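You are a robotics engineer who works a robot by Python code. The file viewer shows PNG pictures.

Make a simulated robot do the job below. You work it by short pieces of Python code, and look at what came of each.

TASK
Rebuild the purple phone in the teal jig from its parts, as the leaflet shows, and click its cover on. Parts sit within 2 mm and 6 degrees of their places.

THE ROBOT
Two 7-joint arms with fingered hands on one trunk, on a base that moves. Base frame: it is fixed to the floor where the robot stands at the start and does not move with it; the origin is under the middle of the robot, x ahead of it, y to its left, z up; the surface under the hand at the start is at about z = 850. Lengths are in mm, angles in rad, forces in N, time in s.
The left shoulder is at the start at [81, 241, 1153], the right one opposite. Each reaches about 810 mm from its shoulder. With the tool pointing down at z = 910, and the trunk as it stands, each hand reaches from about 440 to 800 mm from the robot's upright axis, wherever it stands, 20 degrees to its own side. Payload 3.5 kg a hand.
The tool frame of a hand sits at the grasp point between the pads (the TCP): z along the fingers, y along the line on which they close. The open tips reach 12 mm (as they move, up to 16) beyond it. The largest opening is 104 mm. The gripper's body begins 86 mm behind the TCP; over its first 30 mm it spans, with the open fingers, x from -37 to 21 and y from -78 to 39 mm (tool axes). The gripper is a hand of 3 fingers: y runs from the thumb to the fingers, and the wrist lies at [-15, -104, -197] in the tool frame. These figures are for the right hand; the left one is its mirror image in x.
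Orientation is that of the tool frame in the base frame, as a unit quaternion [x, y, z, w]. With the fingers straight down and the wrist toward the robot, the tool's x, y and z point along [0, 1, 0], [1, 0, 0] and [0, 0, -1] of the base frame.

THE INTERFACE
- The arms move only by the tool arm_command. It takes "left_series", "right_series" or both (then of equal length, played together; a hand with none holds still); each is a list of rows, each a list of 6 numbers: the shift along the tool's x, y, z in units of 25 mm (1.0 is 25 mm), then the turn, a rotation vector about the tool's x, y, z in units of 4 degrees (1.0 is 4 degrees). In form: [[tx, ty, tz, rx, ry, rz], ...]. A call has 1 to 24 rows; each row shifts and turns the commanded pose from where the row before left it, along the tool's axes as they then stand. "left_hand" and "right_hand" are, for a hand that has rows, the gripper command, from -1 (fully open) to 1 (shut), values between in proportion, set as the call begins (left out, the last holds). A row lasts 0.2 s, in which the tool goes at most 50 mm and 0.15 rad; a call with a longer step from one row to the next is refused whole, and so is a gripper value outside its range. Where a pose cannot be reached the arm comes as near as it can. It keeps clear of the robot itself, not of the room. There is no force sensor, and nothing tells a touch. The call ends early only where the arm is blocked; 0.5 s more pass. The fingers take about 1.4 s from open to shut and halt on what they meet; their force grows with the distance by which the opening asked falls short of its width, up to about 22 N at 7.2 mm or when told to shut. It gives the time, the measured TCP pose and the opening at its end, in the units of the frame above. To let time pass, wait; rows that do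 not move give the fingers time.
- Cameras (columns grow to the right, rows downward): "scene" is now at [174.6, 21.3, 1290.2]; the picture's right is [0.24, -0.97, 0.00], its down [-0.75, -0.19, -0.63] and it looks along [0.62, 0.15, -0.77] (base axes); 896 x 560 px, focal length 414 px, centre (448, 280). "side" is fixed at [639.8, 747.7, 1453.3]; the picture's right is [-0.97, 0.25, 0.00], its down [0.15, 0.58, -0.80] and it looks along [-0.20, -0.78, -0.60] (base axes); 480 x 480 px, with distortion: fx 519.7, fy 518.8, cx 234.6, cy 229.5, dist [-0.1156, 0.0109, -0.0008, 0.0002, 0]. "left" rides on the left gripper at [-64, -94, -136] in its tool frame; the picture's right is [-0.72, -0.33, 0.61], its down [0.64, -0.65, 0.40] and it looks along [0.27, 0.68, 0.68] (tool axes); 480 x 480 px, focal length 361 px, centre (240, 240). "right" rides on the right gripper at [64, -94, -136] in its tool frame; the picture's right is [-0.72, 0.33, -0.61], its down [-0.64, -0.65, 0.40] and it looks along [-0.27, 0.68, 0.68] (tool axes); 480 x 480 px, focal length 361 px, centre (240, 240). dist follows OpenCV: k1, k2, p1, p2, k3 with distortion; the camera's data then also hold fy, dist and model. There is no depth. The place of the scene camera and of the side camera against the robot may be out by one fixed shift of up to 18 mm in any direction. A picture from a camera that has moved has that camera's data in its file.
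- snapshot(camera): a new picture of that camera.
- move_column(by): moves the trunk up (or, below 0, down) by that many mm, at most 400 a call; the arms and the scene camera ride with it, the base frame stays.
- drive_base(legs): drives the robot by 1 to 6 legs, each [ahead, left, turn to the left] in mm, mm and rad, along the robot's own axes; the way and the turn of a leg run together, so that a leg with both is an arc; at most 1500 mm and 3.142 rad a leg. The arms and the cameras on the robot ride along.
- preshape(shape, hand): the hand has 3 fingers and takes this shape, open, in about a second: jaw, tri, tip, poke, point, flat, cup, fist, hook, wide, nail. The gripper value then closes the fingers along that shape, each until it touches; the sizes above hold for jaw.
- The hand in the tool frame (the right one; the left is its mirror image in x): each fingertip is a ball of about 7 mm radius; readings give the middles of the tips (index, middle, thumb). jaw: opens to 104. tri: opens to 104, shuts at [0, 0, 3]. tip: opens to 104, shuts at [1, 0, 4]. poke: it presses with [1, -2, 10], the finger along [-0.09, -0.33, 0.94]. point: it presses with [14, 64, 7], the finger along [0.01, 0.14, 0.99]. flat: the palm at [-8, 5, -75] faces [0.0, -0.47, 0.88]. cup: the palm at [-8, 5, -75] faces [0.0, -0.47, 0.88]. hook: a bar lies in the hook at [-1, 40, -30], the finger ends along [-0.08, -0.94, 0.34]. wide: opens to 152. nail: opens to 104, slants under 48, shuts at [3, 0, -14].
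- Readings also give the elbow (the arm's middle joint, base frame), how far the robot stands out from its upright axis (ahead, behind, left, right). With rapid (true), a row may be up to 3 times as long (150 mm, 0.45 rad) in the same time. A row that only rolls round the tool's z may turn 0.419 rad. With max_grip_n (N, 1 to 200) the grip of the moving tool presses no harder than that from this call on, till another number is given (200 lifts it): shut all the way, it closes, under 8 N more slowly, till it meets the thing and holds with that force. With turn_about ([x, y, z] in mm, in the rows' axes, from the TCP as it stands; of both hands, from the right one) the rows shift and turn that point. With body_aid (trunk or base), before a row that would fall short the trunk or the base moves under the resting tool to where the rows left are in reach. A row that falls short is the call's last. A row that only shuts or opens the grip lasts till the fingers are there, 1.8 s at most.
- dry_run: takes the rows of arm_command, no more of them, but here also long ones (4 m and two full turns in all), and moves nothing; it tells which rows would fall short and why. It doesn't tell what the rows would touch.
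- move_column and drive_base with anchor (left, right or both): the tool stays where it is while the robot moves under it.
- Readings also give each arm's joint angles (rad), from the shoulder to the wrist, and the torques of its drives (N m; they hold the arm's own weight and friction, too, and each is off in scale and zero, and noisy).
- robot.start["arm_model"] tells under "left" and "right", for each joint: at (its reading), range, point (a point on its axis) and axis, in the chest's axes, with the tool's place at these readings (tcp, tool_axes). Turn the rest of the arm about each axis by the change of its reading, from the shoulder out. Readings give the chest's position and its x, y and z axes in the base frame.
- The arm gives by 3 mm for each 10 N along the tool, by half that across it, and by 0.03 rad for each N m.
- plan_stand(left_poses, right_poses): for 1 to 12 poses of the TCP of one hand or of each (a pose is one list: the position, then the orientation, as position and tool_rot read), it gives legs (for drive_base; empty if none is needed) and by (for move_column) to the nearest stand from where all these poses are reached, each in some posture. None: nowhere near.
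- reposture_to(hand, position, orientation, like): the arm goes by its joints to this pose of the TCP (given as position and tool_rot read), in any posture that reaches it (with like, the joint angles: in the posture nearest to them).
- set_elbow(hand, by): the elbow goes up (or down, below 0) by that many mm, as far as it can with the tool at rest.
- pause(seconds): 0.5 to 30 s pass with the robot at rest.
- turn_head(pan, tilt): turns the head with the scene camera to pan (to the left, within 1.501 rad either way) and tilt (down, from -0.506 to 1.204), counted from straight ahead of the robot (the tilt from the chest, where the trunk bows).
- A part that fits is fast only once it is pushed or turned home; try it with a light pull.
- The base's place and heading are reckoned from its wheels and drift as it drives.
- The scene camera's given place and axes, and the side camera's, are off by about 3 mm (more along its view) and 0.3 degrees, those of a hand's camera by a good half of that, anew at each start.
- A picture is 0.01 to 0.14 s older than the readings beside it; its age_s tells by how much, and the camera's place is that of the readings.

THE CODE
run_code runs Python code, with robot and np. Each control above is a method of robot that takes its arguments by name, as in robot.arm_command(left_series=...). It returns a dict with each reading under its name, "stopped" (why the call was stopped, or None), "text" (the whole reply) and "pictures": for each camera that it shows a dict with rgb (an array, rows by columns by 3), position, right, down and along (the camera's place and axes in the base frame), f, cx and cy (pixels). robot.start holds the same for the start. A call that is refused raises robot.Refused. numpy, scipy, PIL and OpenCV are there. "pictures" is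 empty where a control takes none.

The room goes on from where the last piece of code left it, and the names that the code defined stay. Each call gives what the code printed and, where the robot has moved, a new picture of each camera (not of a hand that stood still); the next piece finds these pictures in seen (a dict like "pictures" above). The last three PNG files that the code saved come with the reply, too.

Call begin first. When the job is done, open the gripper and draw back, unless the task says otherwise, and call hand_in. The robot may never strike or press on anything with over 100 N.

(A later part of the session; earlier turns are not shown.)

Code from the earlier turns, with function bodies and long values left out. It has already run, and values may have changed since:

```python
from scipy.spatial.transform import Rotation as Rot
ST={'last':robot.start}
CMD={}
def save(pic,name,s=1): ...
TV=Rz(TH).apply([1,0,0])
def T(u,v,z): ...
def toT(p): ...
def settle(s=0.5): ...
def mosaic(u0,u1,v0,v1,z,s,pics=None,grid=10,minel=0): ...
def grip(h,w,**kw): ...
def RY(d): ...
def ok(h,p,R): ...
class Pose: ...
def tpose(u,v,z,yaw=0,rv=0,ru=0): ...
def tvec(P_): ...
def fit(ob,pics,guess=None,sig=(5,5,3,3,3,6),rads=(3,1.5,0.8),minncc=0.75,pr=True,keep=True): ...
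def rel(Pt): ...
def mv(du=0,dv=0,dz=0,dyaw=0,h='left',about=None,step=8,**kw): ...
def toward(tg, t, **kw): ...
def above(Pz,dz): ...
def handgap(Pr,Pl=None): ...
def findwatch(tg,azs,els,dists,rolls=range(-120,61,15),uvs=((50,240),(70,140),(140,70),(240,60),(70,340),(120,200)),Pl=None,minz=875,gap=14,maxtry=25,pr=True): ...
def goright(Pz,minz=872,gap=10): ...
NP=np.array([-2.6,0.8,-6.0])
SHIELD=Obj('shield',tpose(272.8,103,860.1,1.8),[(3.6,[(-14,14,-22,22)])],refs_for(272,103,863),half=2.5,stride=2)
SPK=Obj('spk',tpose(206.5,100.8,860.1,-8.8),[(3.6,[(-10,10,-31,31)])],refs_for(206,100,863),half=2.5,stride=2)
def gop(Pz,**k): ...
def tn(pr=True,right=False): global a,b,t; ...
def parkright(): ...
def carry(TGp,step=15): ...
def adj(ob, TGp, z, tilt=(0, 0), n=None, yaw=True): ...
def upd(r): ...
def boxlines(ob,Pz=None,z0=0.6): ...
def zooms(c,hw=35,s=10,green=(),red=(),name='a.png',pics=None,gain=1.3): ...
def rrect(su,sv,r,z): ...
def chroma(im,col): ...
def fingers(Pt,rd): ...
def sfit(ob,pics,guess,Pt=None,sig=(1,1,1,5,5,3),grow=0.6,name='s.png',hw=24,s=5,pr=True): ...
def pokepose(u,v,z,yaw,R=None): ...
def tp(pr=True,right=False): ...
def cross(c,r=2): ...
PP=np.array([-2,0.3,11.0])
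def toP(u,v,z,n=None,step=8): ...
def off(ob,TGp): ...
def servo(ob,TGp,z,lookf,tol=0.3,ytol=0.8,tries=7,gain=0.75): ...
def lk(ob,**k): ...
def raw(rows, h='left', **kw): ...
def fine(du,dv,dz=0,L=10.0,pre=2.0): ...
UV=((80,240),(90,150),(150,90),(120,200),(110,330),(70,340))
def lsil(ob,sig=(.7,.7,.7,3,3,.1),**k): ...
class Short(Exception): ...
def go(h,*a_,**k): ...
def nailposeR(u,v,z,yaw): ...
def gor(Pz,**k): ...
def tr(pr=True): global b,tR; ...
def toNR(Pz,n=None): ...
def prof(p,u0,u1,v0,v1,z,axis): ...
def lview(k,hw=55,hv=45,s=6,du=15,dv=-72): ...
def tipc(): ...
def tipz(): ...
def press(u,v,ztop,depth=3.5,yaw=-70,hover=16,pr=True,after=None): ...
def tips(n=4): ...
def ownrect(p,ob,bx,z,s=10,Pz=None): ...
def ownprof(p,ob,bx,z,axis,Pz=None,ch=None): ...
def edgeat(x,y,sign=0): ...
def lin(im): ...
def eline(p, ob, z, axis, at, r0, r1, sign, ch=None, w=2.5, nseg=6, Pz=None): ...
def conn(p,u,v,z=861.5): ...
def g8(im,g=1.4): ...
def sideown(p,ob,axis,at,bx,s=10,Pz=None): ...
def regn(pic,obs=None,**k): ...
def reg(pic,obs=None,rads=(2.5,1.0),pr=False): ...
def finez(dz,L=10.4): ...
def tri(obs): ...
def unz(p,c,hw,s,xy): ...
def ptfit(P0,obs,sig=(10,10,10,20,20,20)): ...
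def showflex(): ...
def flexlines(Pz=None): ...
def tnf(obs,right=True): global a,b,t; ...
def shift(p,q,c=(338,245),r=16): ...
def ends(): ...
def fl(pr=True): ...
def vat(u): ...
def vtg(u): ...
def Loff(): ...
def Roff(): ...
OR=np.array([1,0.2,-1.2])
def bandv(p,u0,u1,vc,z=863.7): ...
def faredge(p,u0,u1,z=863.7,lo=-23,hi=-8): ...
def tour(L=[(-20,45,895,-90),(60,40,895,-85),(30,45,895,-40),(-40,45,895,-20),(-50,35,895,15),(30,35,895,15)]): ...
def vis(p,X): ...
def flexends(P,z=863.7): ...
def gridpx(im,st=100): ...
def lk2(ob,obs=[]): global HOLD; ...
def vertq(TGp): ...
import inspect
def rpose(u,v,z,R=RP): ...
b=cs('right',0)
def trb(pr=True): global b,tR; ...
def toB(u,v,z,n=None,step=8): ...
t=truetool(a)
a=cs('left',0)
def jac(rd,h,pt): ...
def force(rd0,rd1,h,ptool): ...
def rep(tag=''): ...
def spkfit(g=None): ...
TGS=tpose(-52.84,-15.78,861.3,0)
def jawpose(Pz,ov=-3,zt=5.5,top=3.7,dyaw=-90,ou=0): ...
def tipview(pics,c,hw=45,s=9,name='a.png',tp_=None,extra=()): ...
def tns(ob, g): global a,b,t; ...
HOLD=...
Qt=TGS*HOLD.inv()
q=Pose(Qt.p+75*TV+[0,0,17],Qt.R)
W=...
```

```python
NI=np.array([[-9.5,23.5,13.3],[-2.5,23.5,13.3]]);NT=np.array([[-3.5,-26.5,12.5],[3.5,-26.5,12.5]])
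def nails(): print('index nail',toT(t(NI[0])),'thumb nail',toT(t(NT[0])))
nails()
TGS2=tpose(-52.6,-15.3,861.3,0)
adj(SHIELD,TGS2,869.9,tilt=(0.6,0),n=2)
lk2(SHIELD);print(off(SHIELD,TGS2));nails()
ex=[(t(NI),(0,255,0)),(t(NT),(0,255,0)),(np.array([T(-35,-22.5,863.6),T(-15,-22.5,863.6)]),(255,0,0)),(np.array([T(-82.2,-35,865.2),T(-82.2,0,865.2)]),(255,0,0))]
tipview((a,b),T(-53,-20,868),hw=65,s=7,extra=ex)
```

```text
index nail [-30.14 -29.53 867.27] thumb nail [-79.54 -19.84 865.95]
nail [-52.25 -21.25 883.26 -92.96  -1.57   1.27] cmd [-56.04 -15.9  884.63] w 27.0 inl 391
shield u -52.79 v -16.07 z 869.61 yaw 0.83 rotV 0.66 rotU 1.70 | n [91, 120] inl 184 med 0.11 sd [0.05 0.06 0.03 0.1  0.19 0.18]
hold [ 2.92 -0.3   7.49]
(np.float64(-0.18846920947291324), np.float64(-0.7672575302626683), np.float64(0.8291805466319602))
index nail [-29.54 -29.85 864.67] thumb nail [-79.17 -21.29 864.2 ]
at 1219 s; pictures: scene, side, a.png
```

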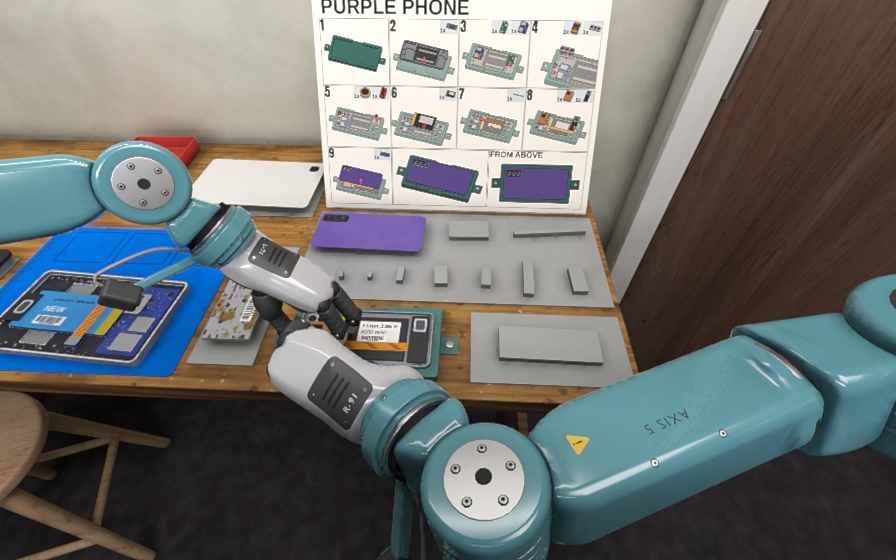

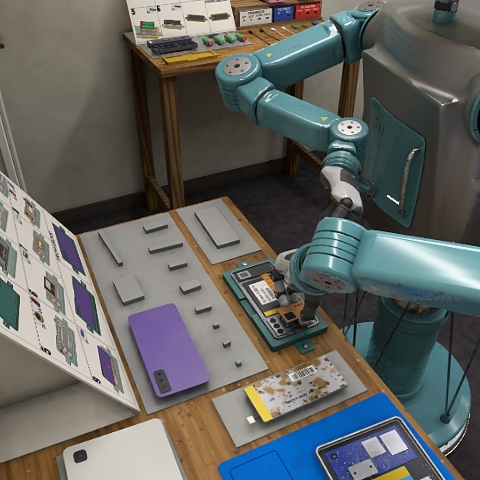

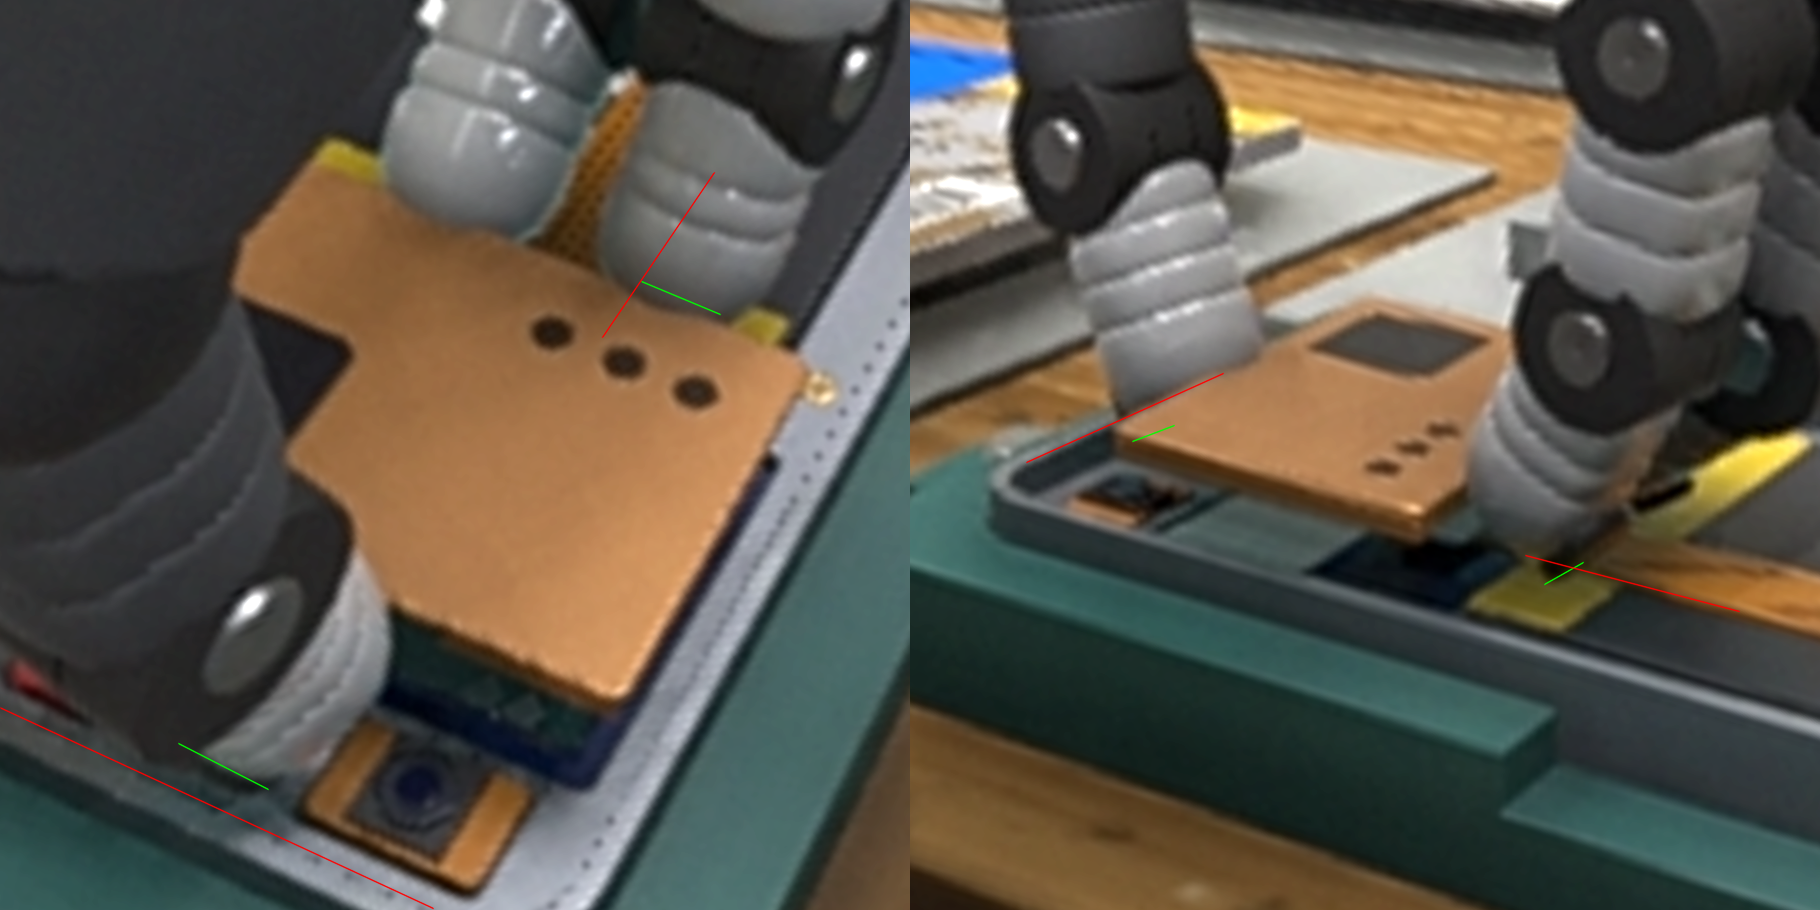

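```python
v_=tvec(SHIELD.pose)
adj(SHIELD,TGS2,869.3,tilt=(-0.3,-v_[5]),n=2)
lk2(SHIELD);o=off(SHIELD,TGS2);print(o);nails()
if max(abs(o[0]),abs(o[1]))>0.55:
    fine(-o[0],-o[1]);lk2(SHIELD);o=off(SHIELD,TGS2);print(o);nails()
v_=tvec(SHIELD.pose)
if max(abs(o[0]),abs(o[1]))<0.6 and abs(o[2])<1.8 and abs(v_[5])<1.5:
    grip('left',34.5,max_grip_n=4);settle(1.0)
    print(ST['last']['left_grip_width'],ST['last']['left_fingertips'])
    tnf([]);f=fit(SHIELD,[a,b],guess=TGS2)
zooms(T(-53,-16,866),hw=55,s=7,green=boxlines(SHIELD,TGS))
```

```text
nail [-52.25 -19.5  883.32 -93.44  -2.83   1.69] cmd [-55.99 -14.73 884.47] w 27.0 inl 406
shield u -52.70 v -14.65 z 869.59 yaw 0.39 rotV 0.51 rotU 0.45 | n [91, 116] inl 177 med 0.10 sd [0.05 0.06 0.03 0.11 0.18 0.18]
hold [ 2.89 -0.34  7.45]
(np.float64(-0.09727138312396733), np.float64(0.6527275194708295), np.float64(0.39032275174099595))
index nail [-29.5  -28.69 865.06] thumb nail [-79.05 -19.74 864.09]
nail [-52.03 -20.2  882.78 -93.43  -3.04   1.7 ] cmd [-55.9  -15.38 884.46] w 27.8 inl 403
shield u -52.52 v -15.16 z 868.98 yaw 0.36 rotV 0.32 rotU 0.12 | n [89, 116] inl 178 med 0.10 sd [0.05 0.06 0.03 0.11 0.18 0.18]
hold [ 3.13 -0.39  7.49]
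(np.float64(0.08039511450630243), np.float64(0.1446288299181333), np.float64(0.3562892658585497))
index nail [-29.28 -29.46 864.56] thumb nail [-78.84 -20.52 863.56]
32.4 [[-6.8, 23.1, 4.1], [10.9, 23.8, 4.5], [-0.5, -24.7, 3.1]]
nail [-52.   -20.17 882.83 -93.44  -3.06   1.71] cmd [-55.9  -15.38 884.46] w 32.4 inl 409
shield u -52.23 v -15.00 z 861.39 yaw 0.71 rotV -0.67 rotU 0.22 | n [83, 128] inl 185 med 0.11 sd [0.05 0.06 0.03 0.12 0.19 0.18]
at 1225 s; pictures: scene, left, side, a.png
```

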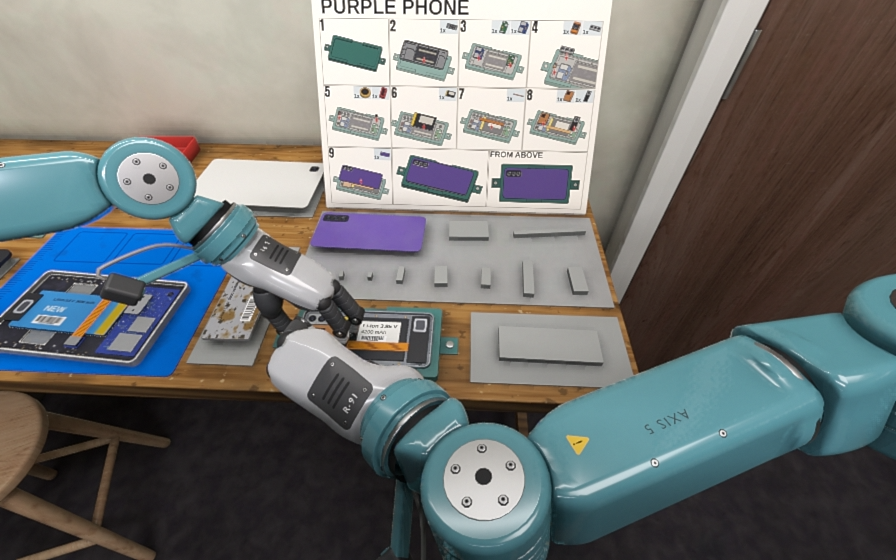

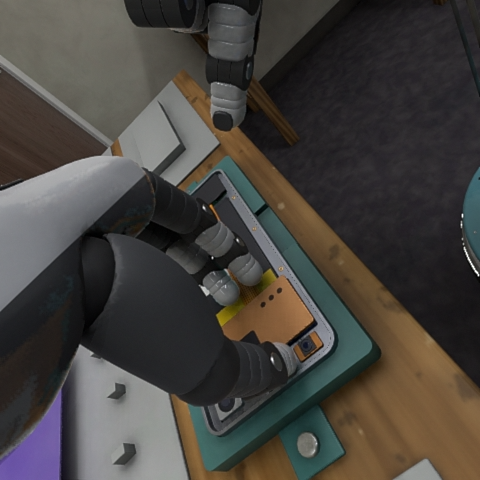

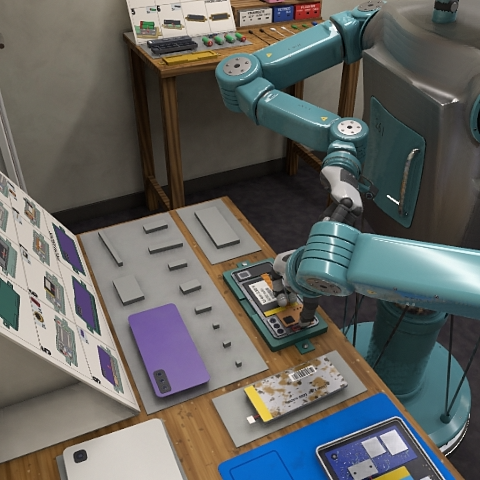

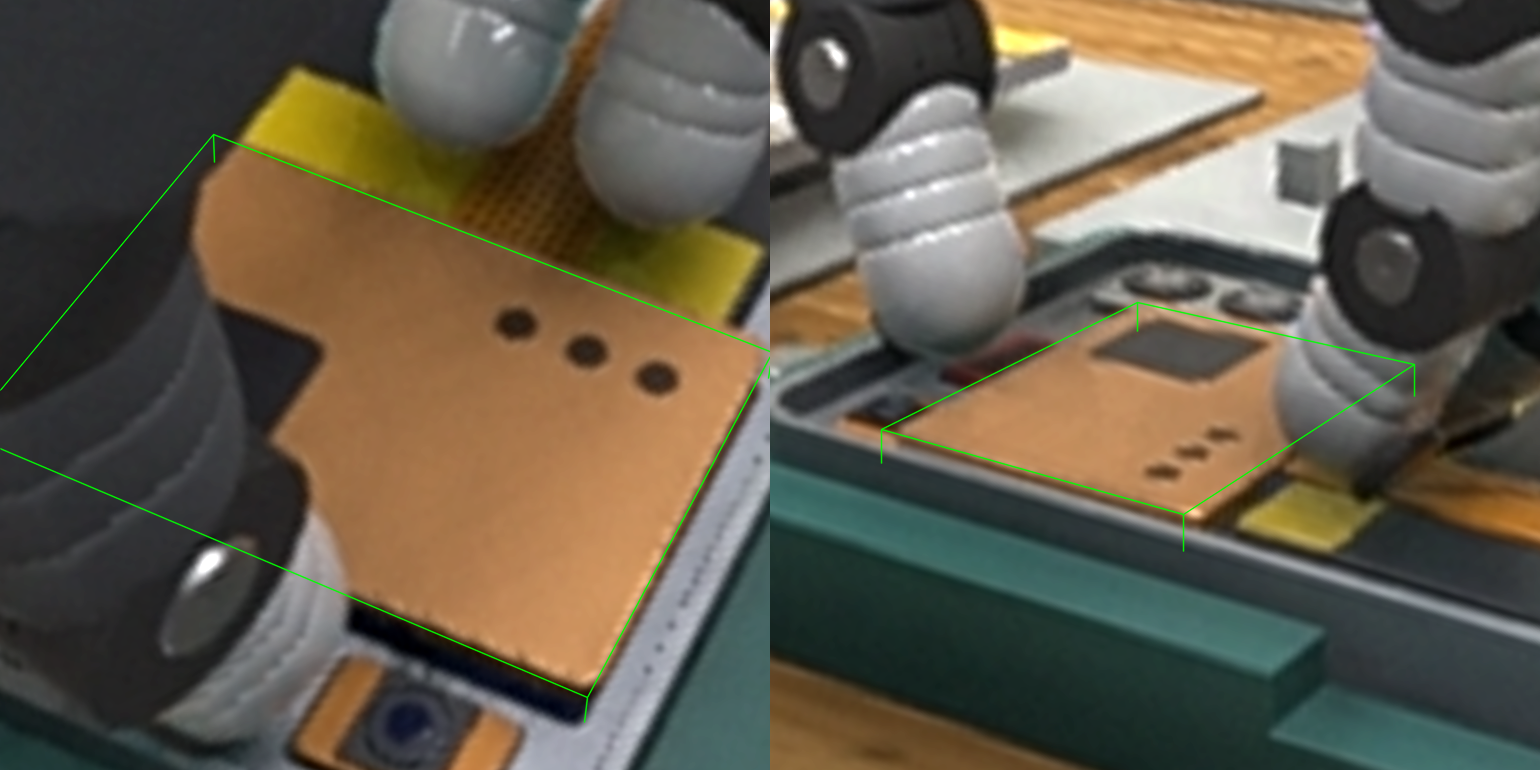

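```python
mv(dz=4,n=2);mv(dz=14,step=10);mv(dv=50,dz=20,step=20)
print(parkright())
mv(dz=10)
r=upd(robot.preshape(shape='poke',hand='left'));settle(0.5);print(ST['last']['left_fingertips'])
TOUR2=[(-20,45,895,-90),(10,40,895,-85),(-10,45,895,-50),(-40,45,895,-20),(-50,35,895,15),(-70,35,895,15),(30,35,895,15)]
P9=tour(TOUR2)
f=fit(SHIELD,P9,guess=SHIELD.pose);f=fit(SPK,P9,guess=SPK.pose)
for p in P9:
    if vis(p,T(-28,-17,863.7)): print('band',bandv(p,-33,-28,-17,863.7),end=' ')
    if vis(p,T(45,-17,863.7)): print('bandR',bandv(p,44,49,-17,863.7),end=' ')
    print()
save(mosaic(-90,90,-50,40,864.5,8,pics=P9,grid=1000),'a.png')
```

```text
True
[[-2.2, 1.2, 3.1], [8.7, -4.6, -46.5], [-5.7, -1.9, -41.2]]
shield u -52.17 v -14.95 z 861.37 yaw 0.86 rotV -0.10 rotU -0.19 | n [139, 92, 114, 154, 166, 176, 85] inl 918 med 0.04 sd [0.03 0.02 0.05 0.21 0.24 0.08]
spk u 64.45 v -5.16 z 861.35 yaw -0.48 rotV 0.07 rotU 0.01 | n [138, 141, 135, 97, 0, 0, 168] inl 663 med 0.04 sd [0.04 0.03 0.06 0.16 0.26 0.1 ]
band (-16.91, 7.18) bandR (-17.45, 11.45) 
band (-16.89, 7.15) bandR (-17.45, 11.31) 
band (-16.97, 7.16) bandR (-17.48, 11.38) 
band (-16.9, 7.16) 
band (-16.93, 7.18) 
band (-16.91, 7.19) 
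band (-16.38, 13.32) bandR (-17.43, 11.29)
at 1244 s; pictures: scene, right, left, side, a.png
```

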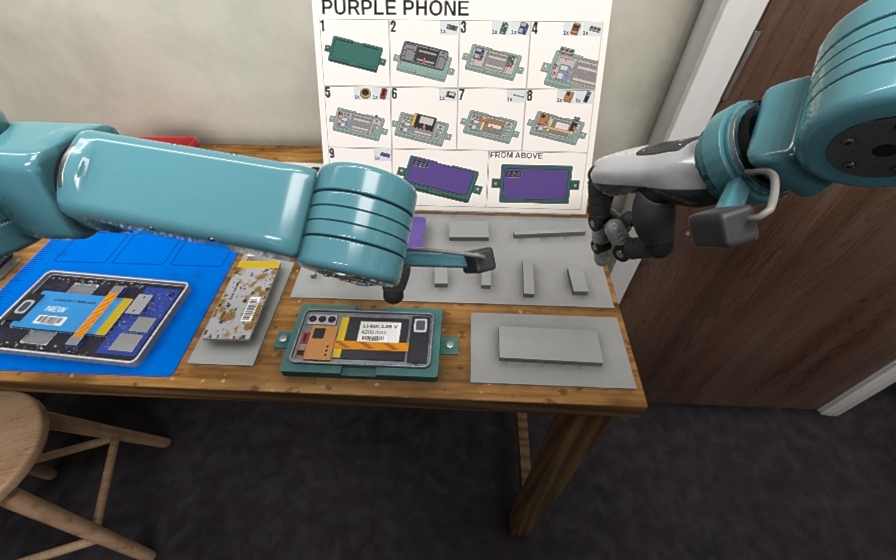

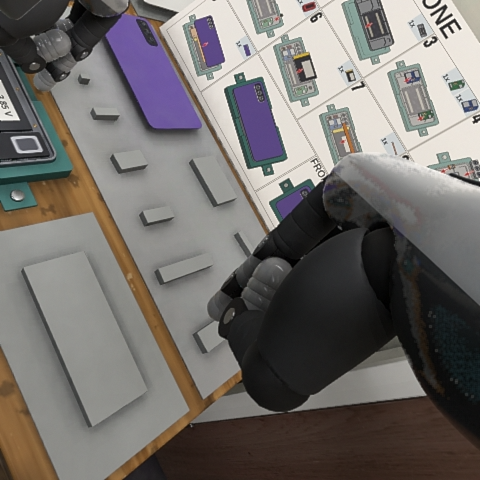

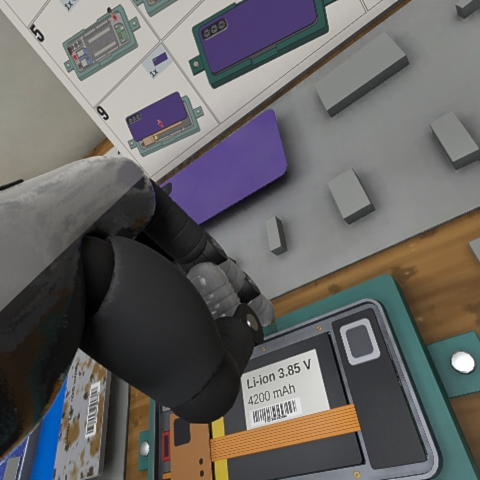

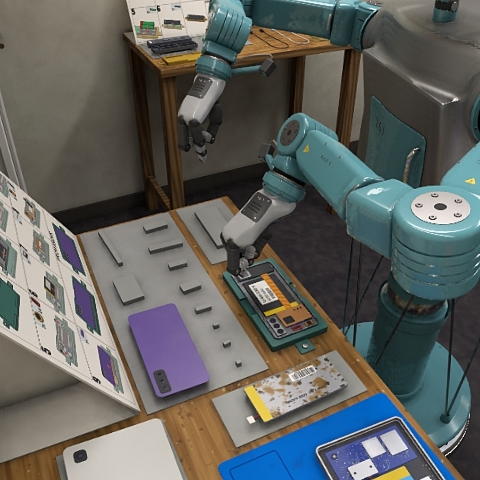

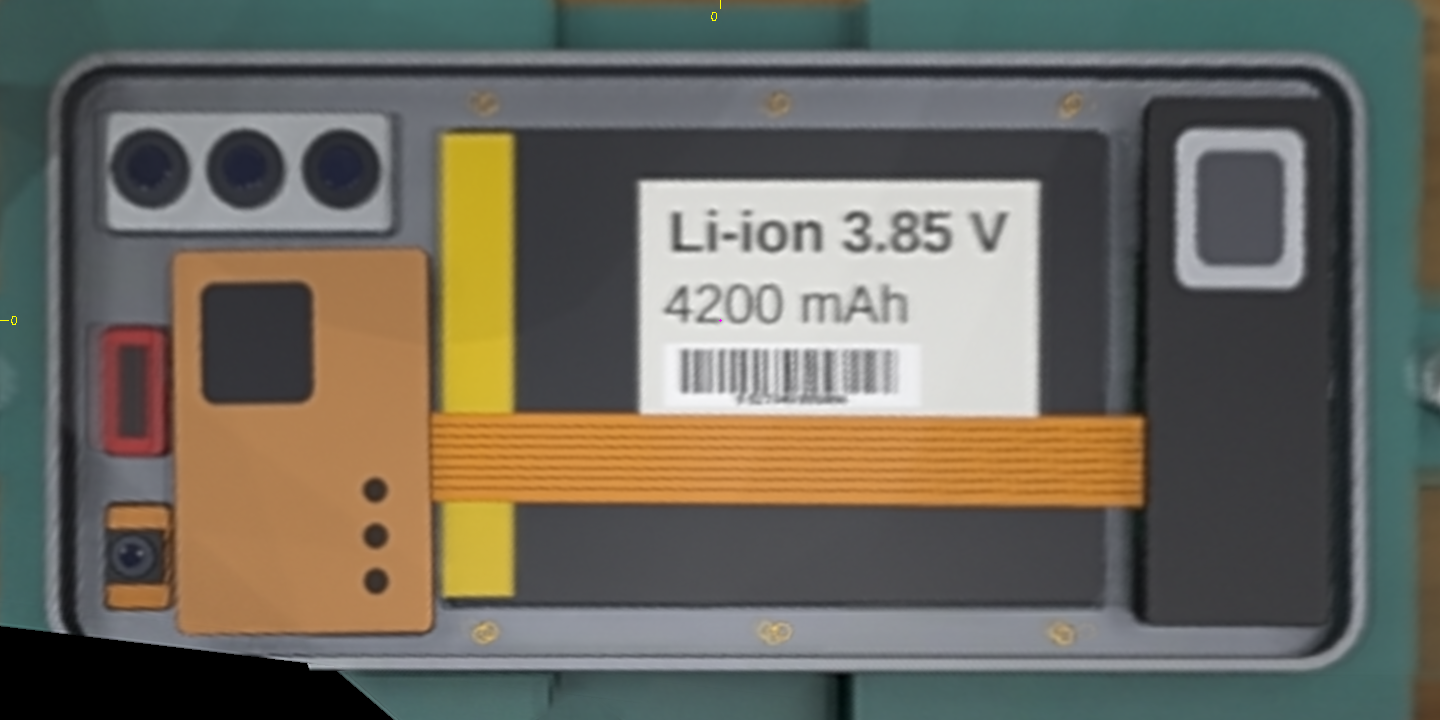

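```python
print(NP,PP)
mv(dz=20,step=15)
r=upd(robot.preshape(shape='nail',hand='left'));grip('left',20,max_grip_n=20);settle(0.5)
print(np.round(tips(6),1))
CN=SHIELD.pose([15.85,23.55,3.7]);print('corner',toT(CN))
Rn=RY(-39)*Rot.from_rotvec([np.radians(8),0,0])
NIx=np.array([NP[0],12.0,NP[2]+1.5])
dn=np.array([0.63,0.777])
def ipose(s,z): return Pose(T(*(toT(CN)[:2]+s*dn),z)-Rn.apply(NIx),Rn)
q=ipose(3,863.9);print(rel(q),ok('left',q.p,q.R),'thumb nail',toT(q([NP[0],-12,NP[2]])))
W=findwatch(CN,[55,65,45,75],[15,20,25],[190,210,230,260],uvs=UV,Pl=[q,above(q,25)],minz=885,gap=20)
```

```text
[-2.6  0.8 -6. ] [-2.   0.3 11. ]
[ -1.9  17.8 -13.7   8.7  -4.6 -46.5  -1.6 -17.8 -15.2  20.5]
corner [-36.68   8.85 865.02]
[-44.69   3.1  861.11 -39.     0.    -8.  ] ok thumb nail [-49.62  -7.13 868.73]
view (55, 15, -90, 230, (150, 90)) [ 80.49  43.7  916.05] gap 35
at 1252 s; pictures: scene, left, side
```

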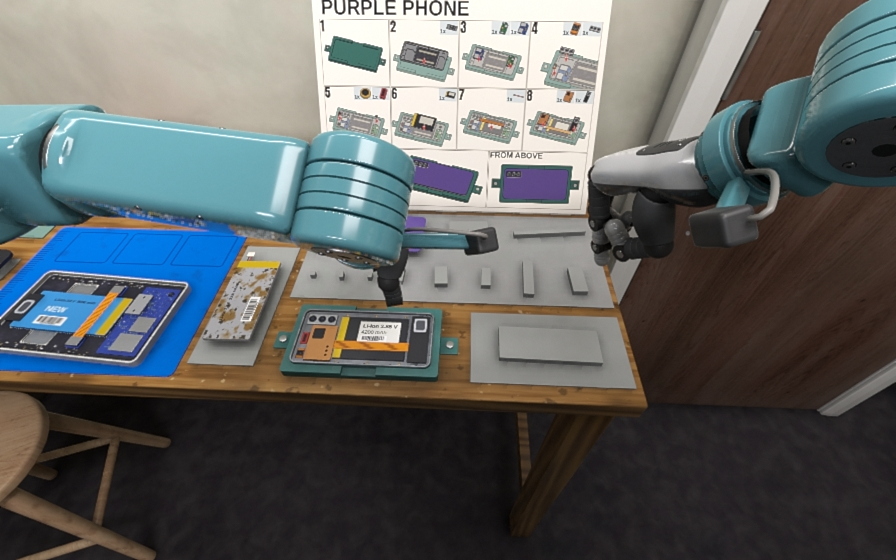

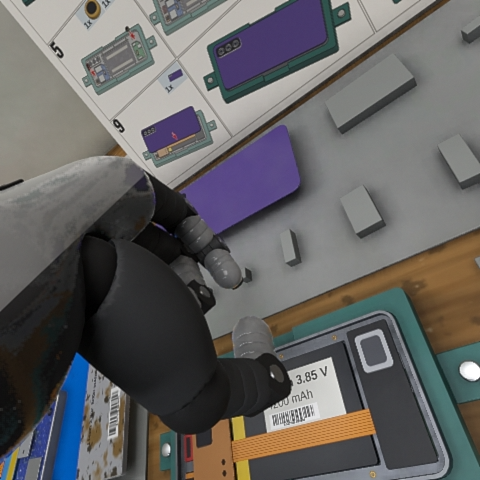

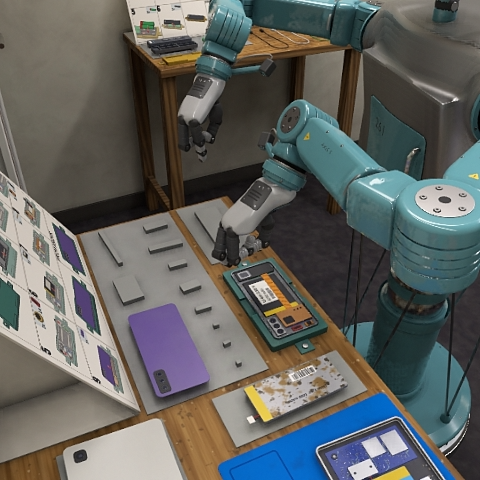

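```python
Rn=RY(-39)*Rot.from_rotvec([np.radians(2),0,0])
NIx=np.array([-2.2,12.2,-4.5])
q=ipose(3,863.9);print(rel(q),ok('left',q.p,q.R),'thumb nail',toT(q([NP[0],-12,NP[2]])),'knuckle',toT(q([-3,36,-17.])))
gop(above(q,22));print(goright(W))
tnf([]);toward(above(q,6),t);tnf([])
f=fit(SHIELD,[a,b],guess=SHIELD.pose)
def nview():
    print('index nail',toT(t(NIx)),'s',round((toT(t(NIx))[:2]-toT(CN)[:2])@dn,2),'side',round((toT(t(NIx))[:2]-toT(CN)[:2])@[dn[1],-dn[0]],2))
    ex=[(t(NIx+np.array([[-3.5,0,0],[3.5,0,0]])),(0,255,0)),(np.array([CN,CN-[0,0,2]]),(255,0,0))]
    tipview((a,b),CN+[0,0,3],hw=40,s=10,extra=ex)
nview()
```

```text
[-44.27   2.97 859.83 -39.     0.    -2.  ] ok thumb nail [-49.67  -7.83 866.24] knuckle [-18.93  29.5  875.56]
True
nail [-38.    -3.94 887.65 -37.88  -0.02  -1.83] cmd [-41.62   2.12 887.8 ] w 20.5 inl 470
nail [-42.06   1.99 871.05 -39.08  -0.01  -1.83] cmd [-45.23   8.17 871.94] w 20.5 inl 452
shield u -51.86 v -15.01 z 862.02 yaw -0.62 rotV -0.23 rotU 0.47 | n [67, 91] inl 102 med 0.19 sd [0.1  0.09 0.05 0.16 0.19 0.31]
index nail [-35.21  11.05 869.18] s 2.64 side -0.24
at 1259 s; pictures: scene, right, left, side, a.png
```

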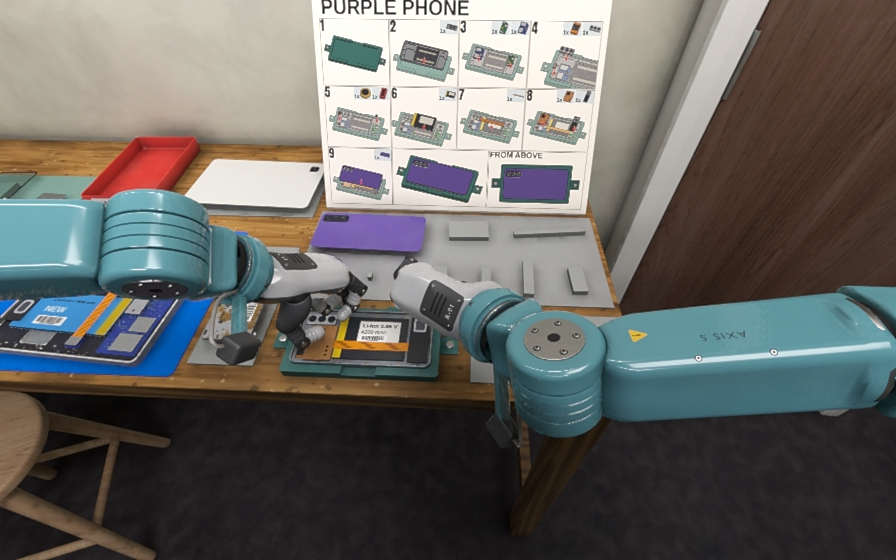

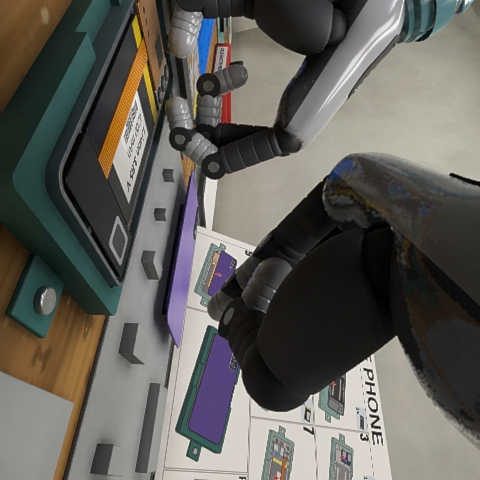

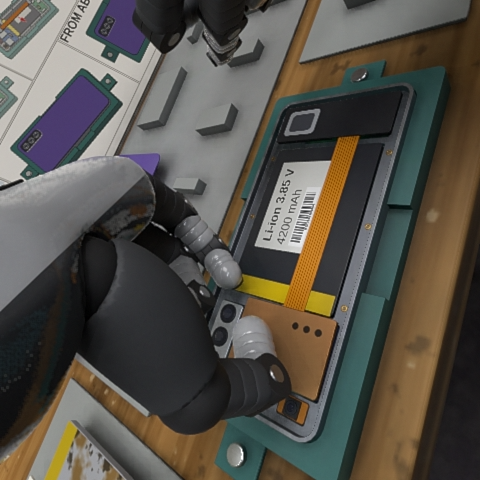

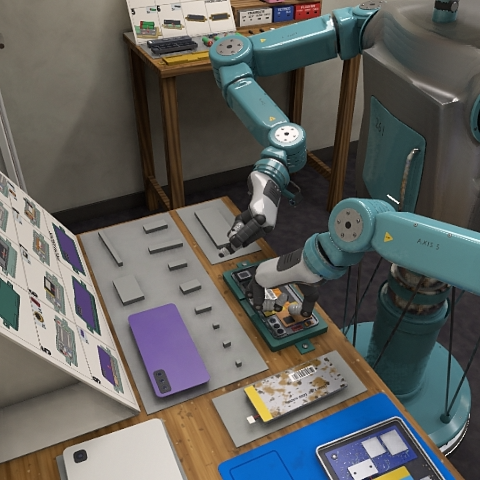

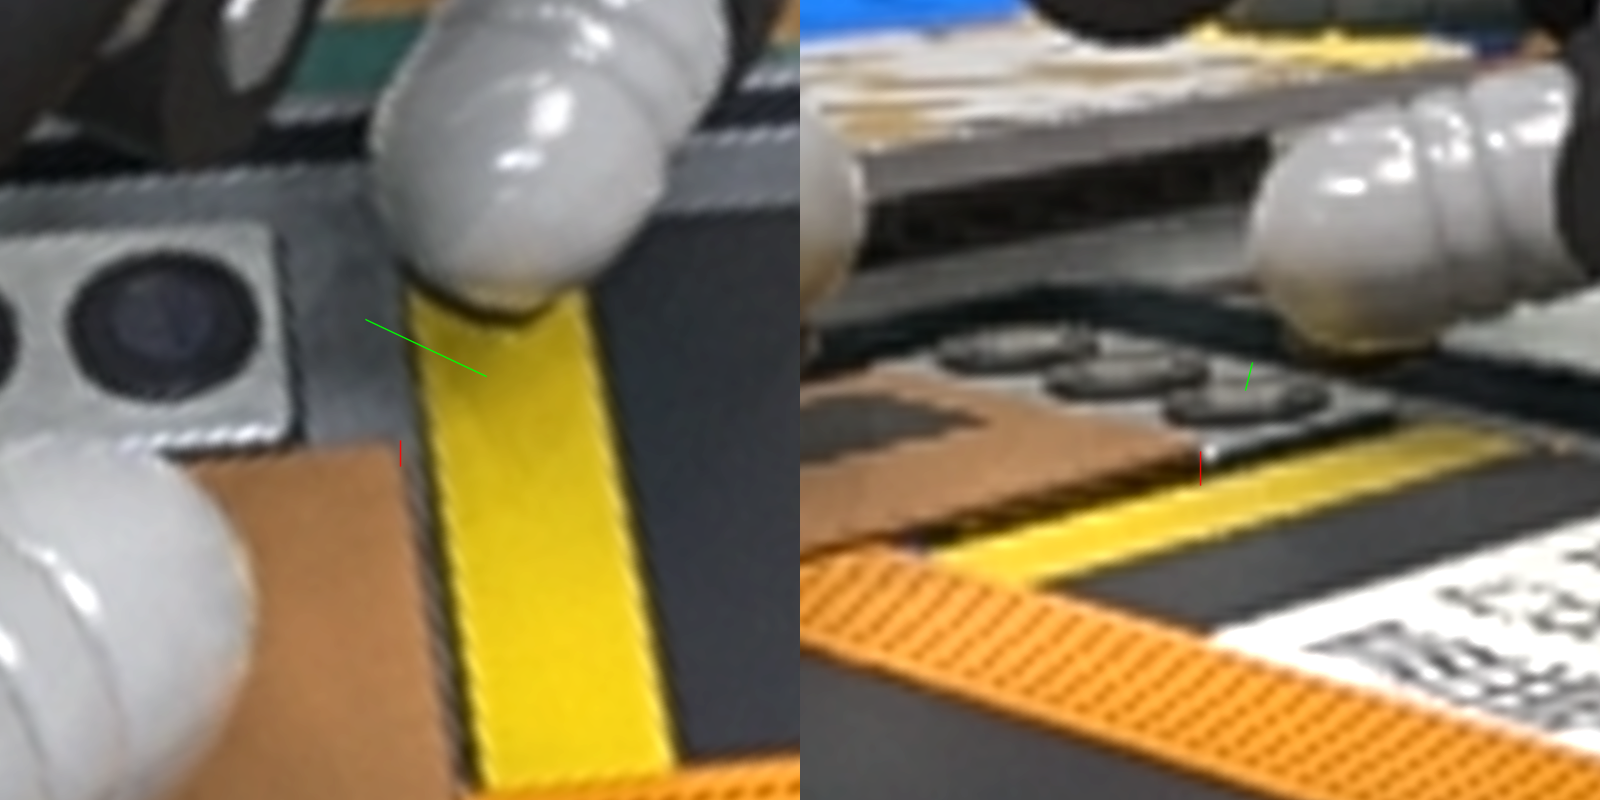

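```python
NIx=np.array([-2.2,15.7,-5.6])
rdL0={k:v for k,v in ST['last'].items() if k!='pictures'}
raw([[0,0,2.08,0,0,0]]*2);tnf([]);print(force(rdL0,ST['last'],'left',NIx)[0]);print('index nail',toT(t(NIx)))
raw([[0,0,2.08,0,0,0]]);tnf([]);print(force(rdL0,ST['last'],'left',NIx)[0])
nview()
tipview((b,),CN+[0,0,3]+10*TV,hw=70,s=8,name='b.png')
```

```text
nail [-42.16   2.16 867.27 -39.07  -0.    -1.84] cmd [-45.34   8.05 867.78] w 20.5 inl 448
[ 0.1  0.  -0.1]
index nail [-33.09  13.96 866.4 ]
nail [-42.14   2.09 865.23 -39.08  -0.02  -1.84] cmd [-45.39   7.99 865.71] w 20.5 inl 442
[-0.1 -0.1  0.3]
index nail [-33.07  13.9  864.35] s 6.19 side -0.37
at 1261 s; pictures: scene, left, side, a.png, b.png
```

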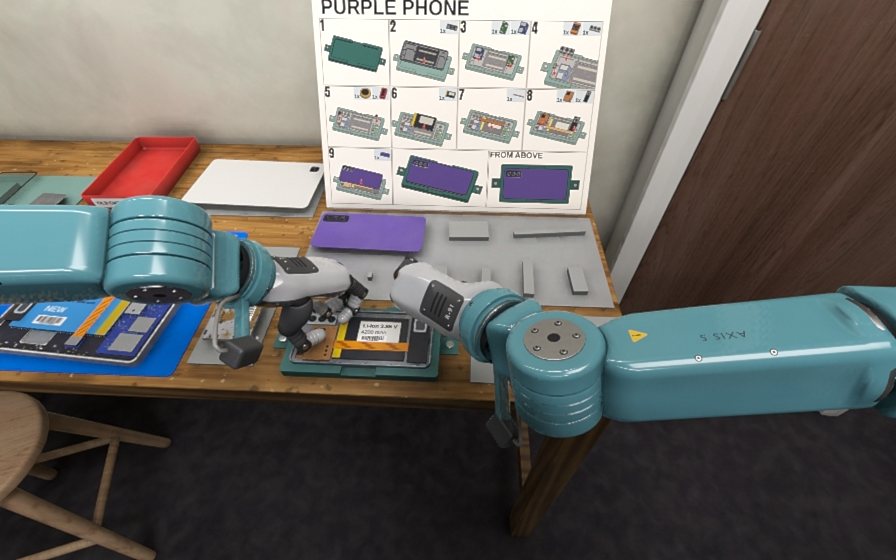

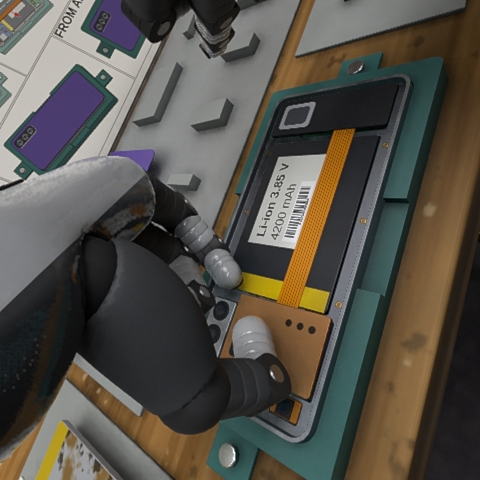

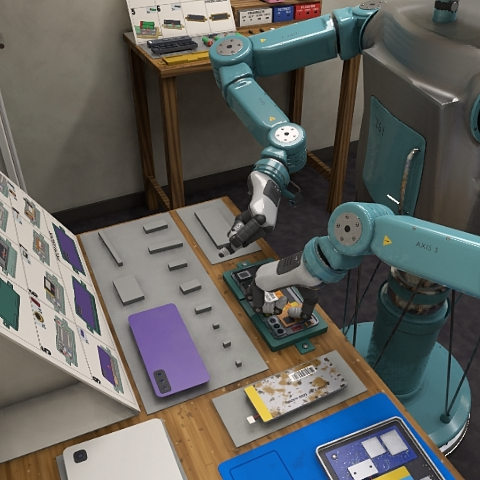

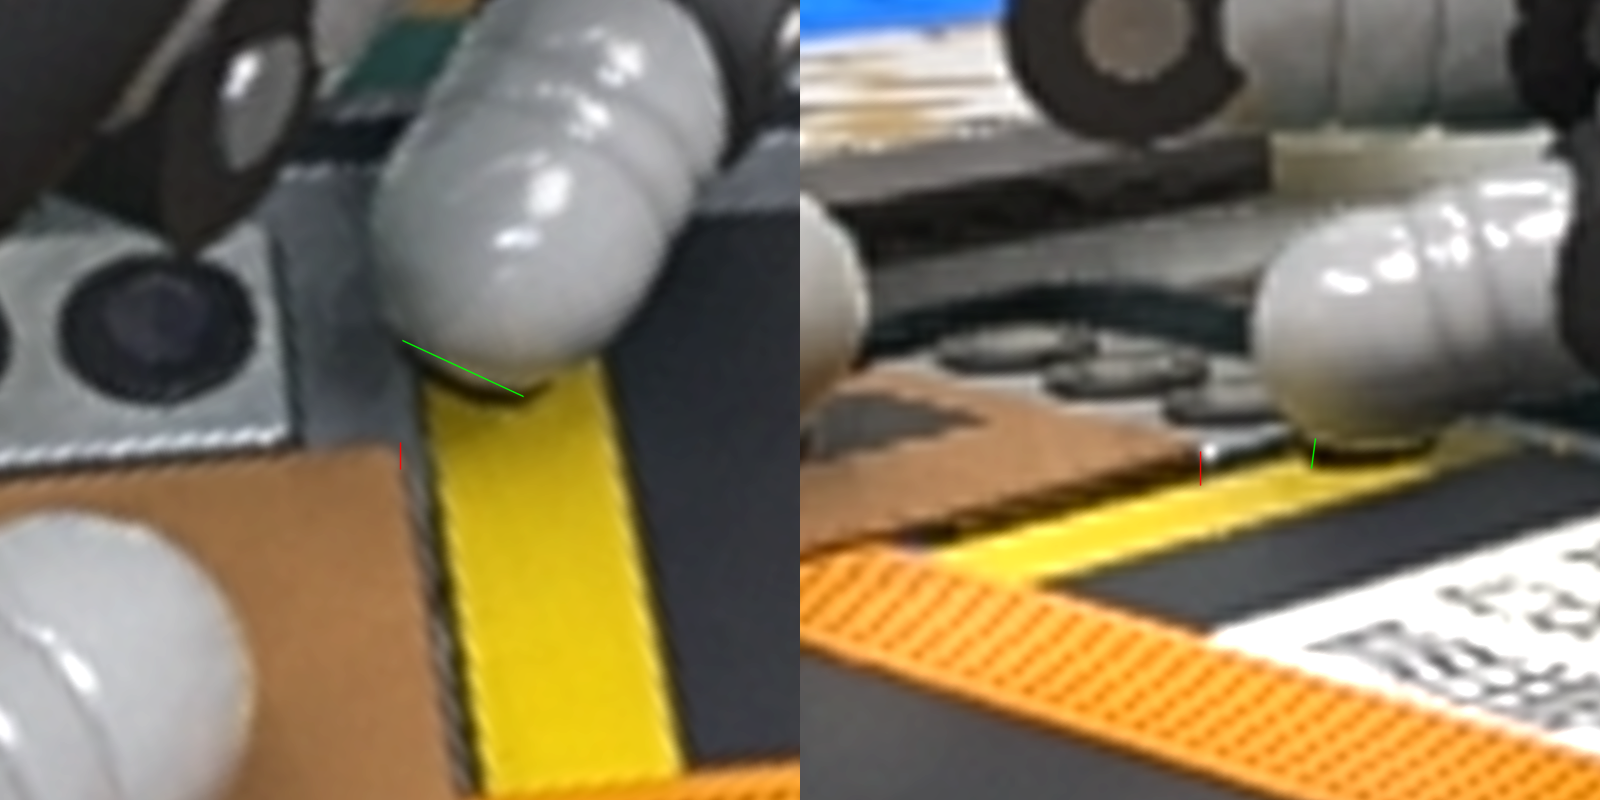

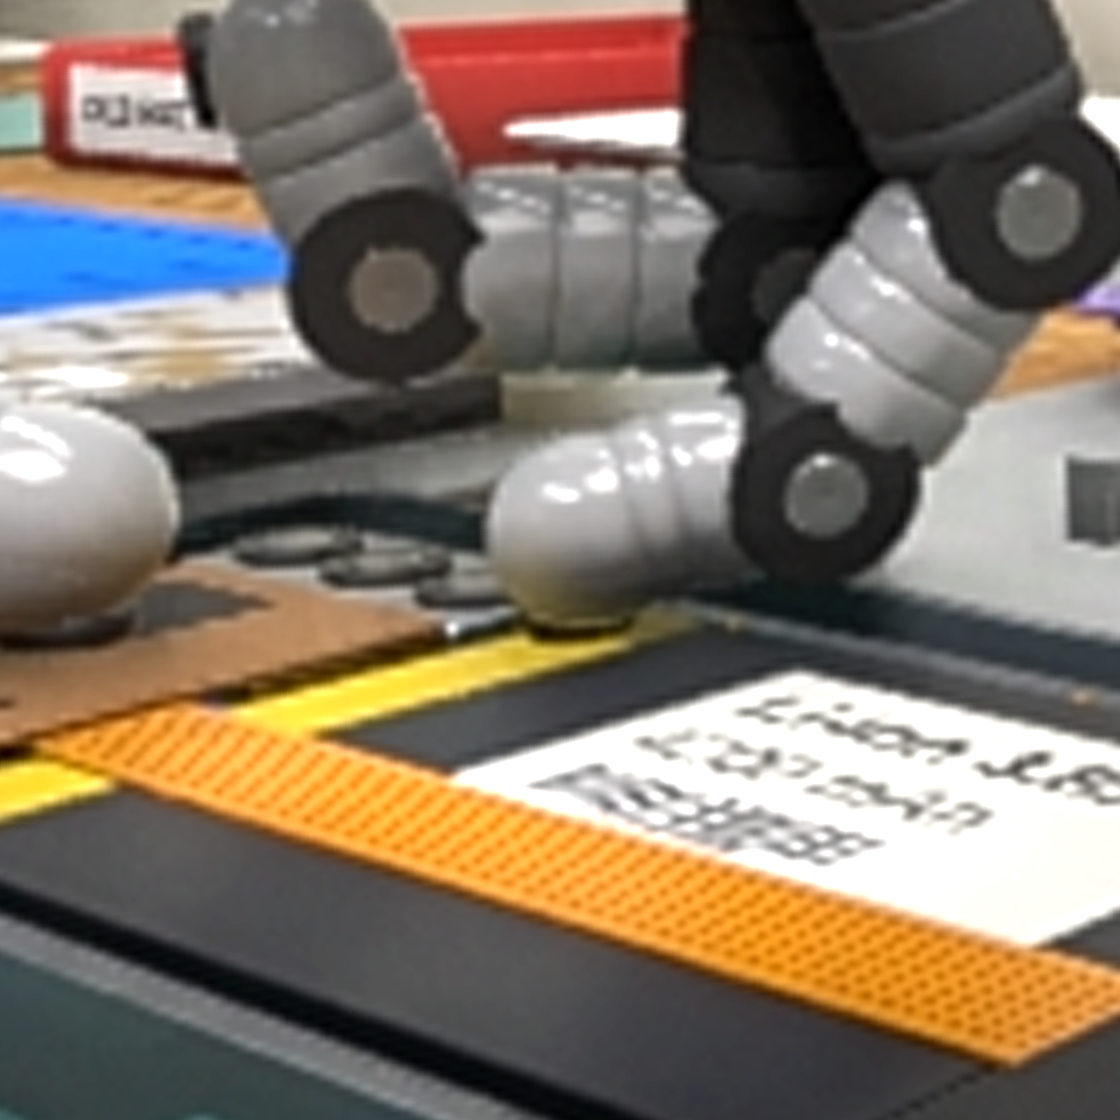

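```python
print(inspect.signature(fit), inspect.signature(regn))
SHc=tpose(-52.17,-14.95,861.37,0.86)
def shm():
    # the three dots and the edges in the left picture, at the known height
    e1=eline(a,SHIELD,3.7,'u',15.85,8,20,-1,ch=OR,nseg=3,Pz=SHc);e2=eline(a,SHIELD,3.7,'u',15.85,-22,-12,-1,ch=OR,nseg=3,Pz=SHc)
    e3=eline(a,SHIELD,3.7,'v',23.55,4,13,-1,ch=OR,nseg=3,Pz=SHc)
    return np.array([e1[1],e2[1],e3[1]])
m0=shm();print(m0)
for k in range(7):
    raw([[0,-1.04,0,0,0,0]]);tn(False)
    m=shm()-m0
    print(k,'nail',toT(t(NIx)),'s',round((toT(t(NIx))[:2]-toT(CN)[:2])@dn,2),'moved',np.round(m,2),'F',force(rdL0,ST['last'],'left',NIx)[0])
    if np.abs(m).max()>0.3: break
tnf([]);nview()
```

```text
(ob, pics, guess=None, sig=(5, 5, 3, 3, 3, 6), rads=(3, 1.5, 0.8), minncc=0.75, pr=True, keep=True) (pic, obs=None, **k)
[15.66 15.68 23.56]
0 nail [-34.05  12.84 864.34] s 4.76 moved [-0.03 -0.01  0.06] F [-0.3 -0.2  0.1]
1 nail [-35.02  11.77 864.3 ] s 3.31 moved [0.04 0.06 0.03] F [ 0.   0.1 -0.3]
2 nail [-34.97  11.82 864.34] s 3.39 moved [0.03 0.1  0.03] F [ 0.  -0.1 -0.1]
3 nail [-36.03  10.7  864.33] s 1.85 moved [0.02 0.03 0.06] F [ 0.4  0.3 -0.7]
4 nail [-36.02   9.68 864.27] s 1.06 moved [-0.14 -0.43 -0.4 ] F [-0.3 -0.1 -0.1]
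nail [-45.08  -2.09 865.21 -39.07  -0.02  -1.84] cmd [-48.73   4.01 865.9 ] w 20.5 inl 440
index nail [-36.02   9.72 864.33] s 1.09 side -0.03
at 1266 s; pictures: scene, left, side, a.png
```

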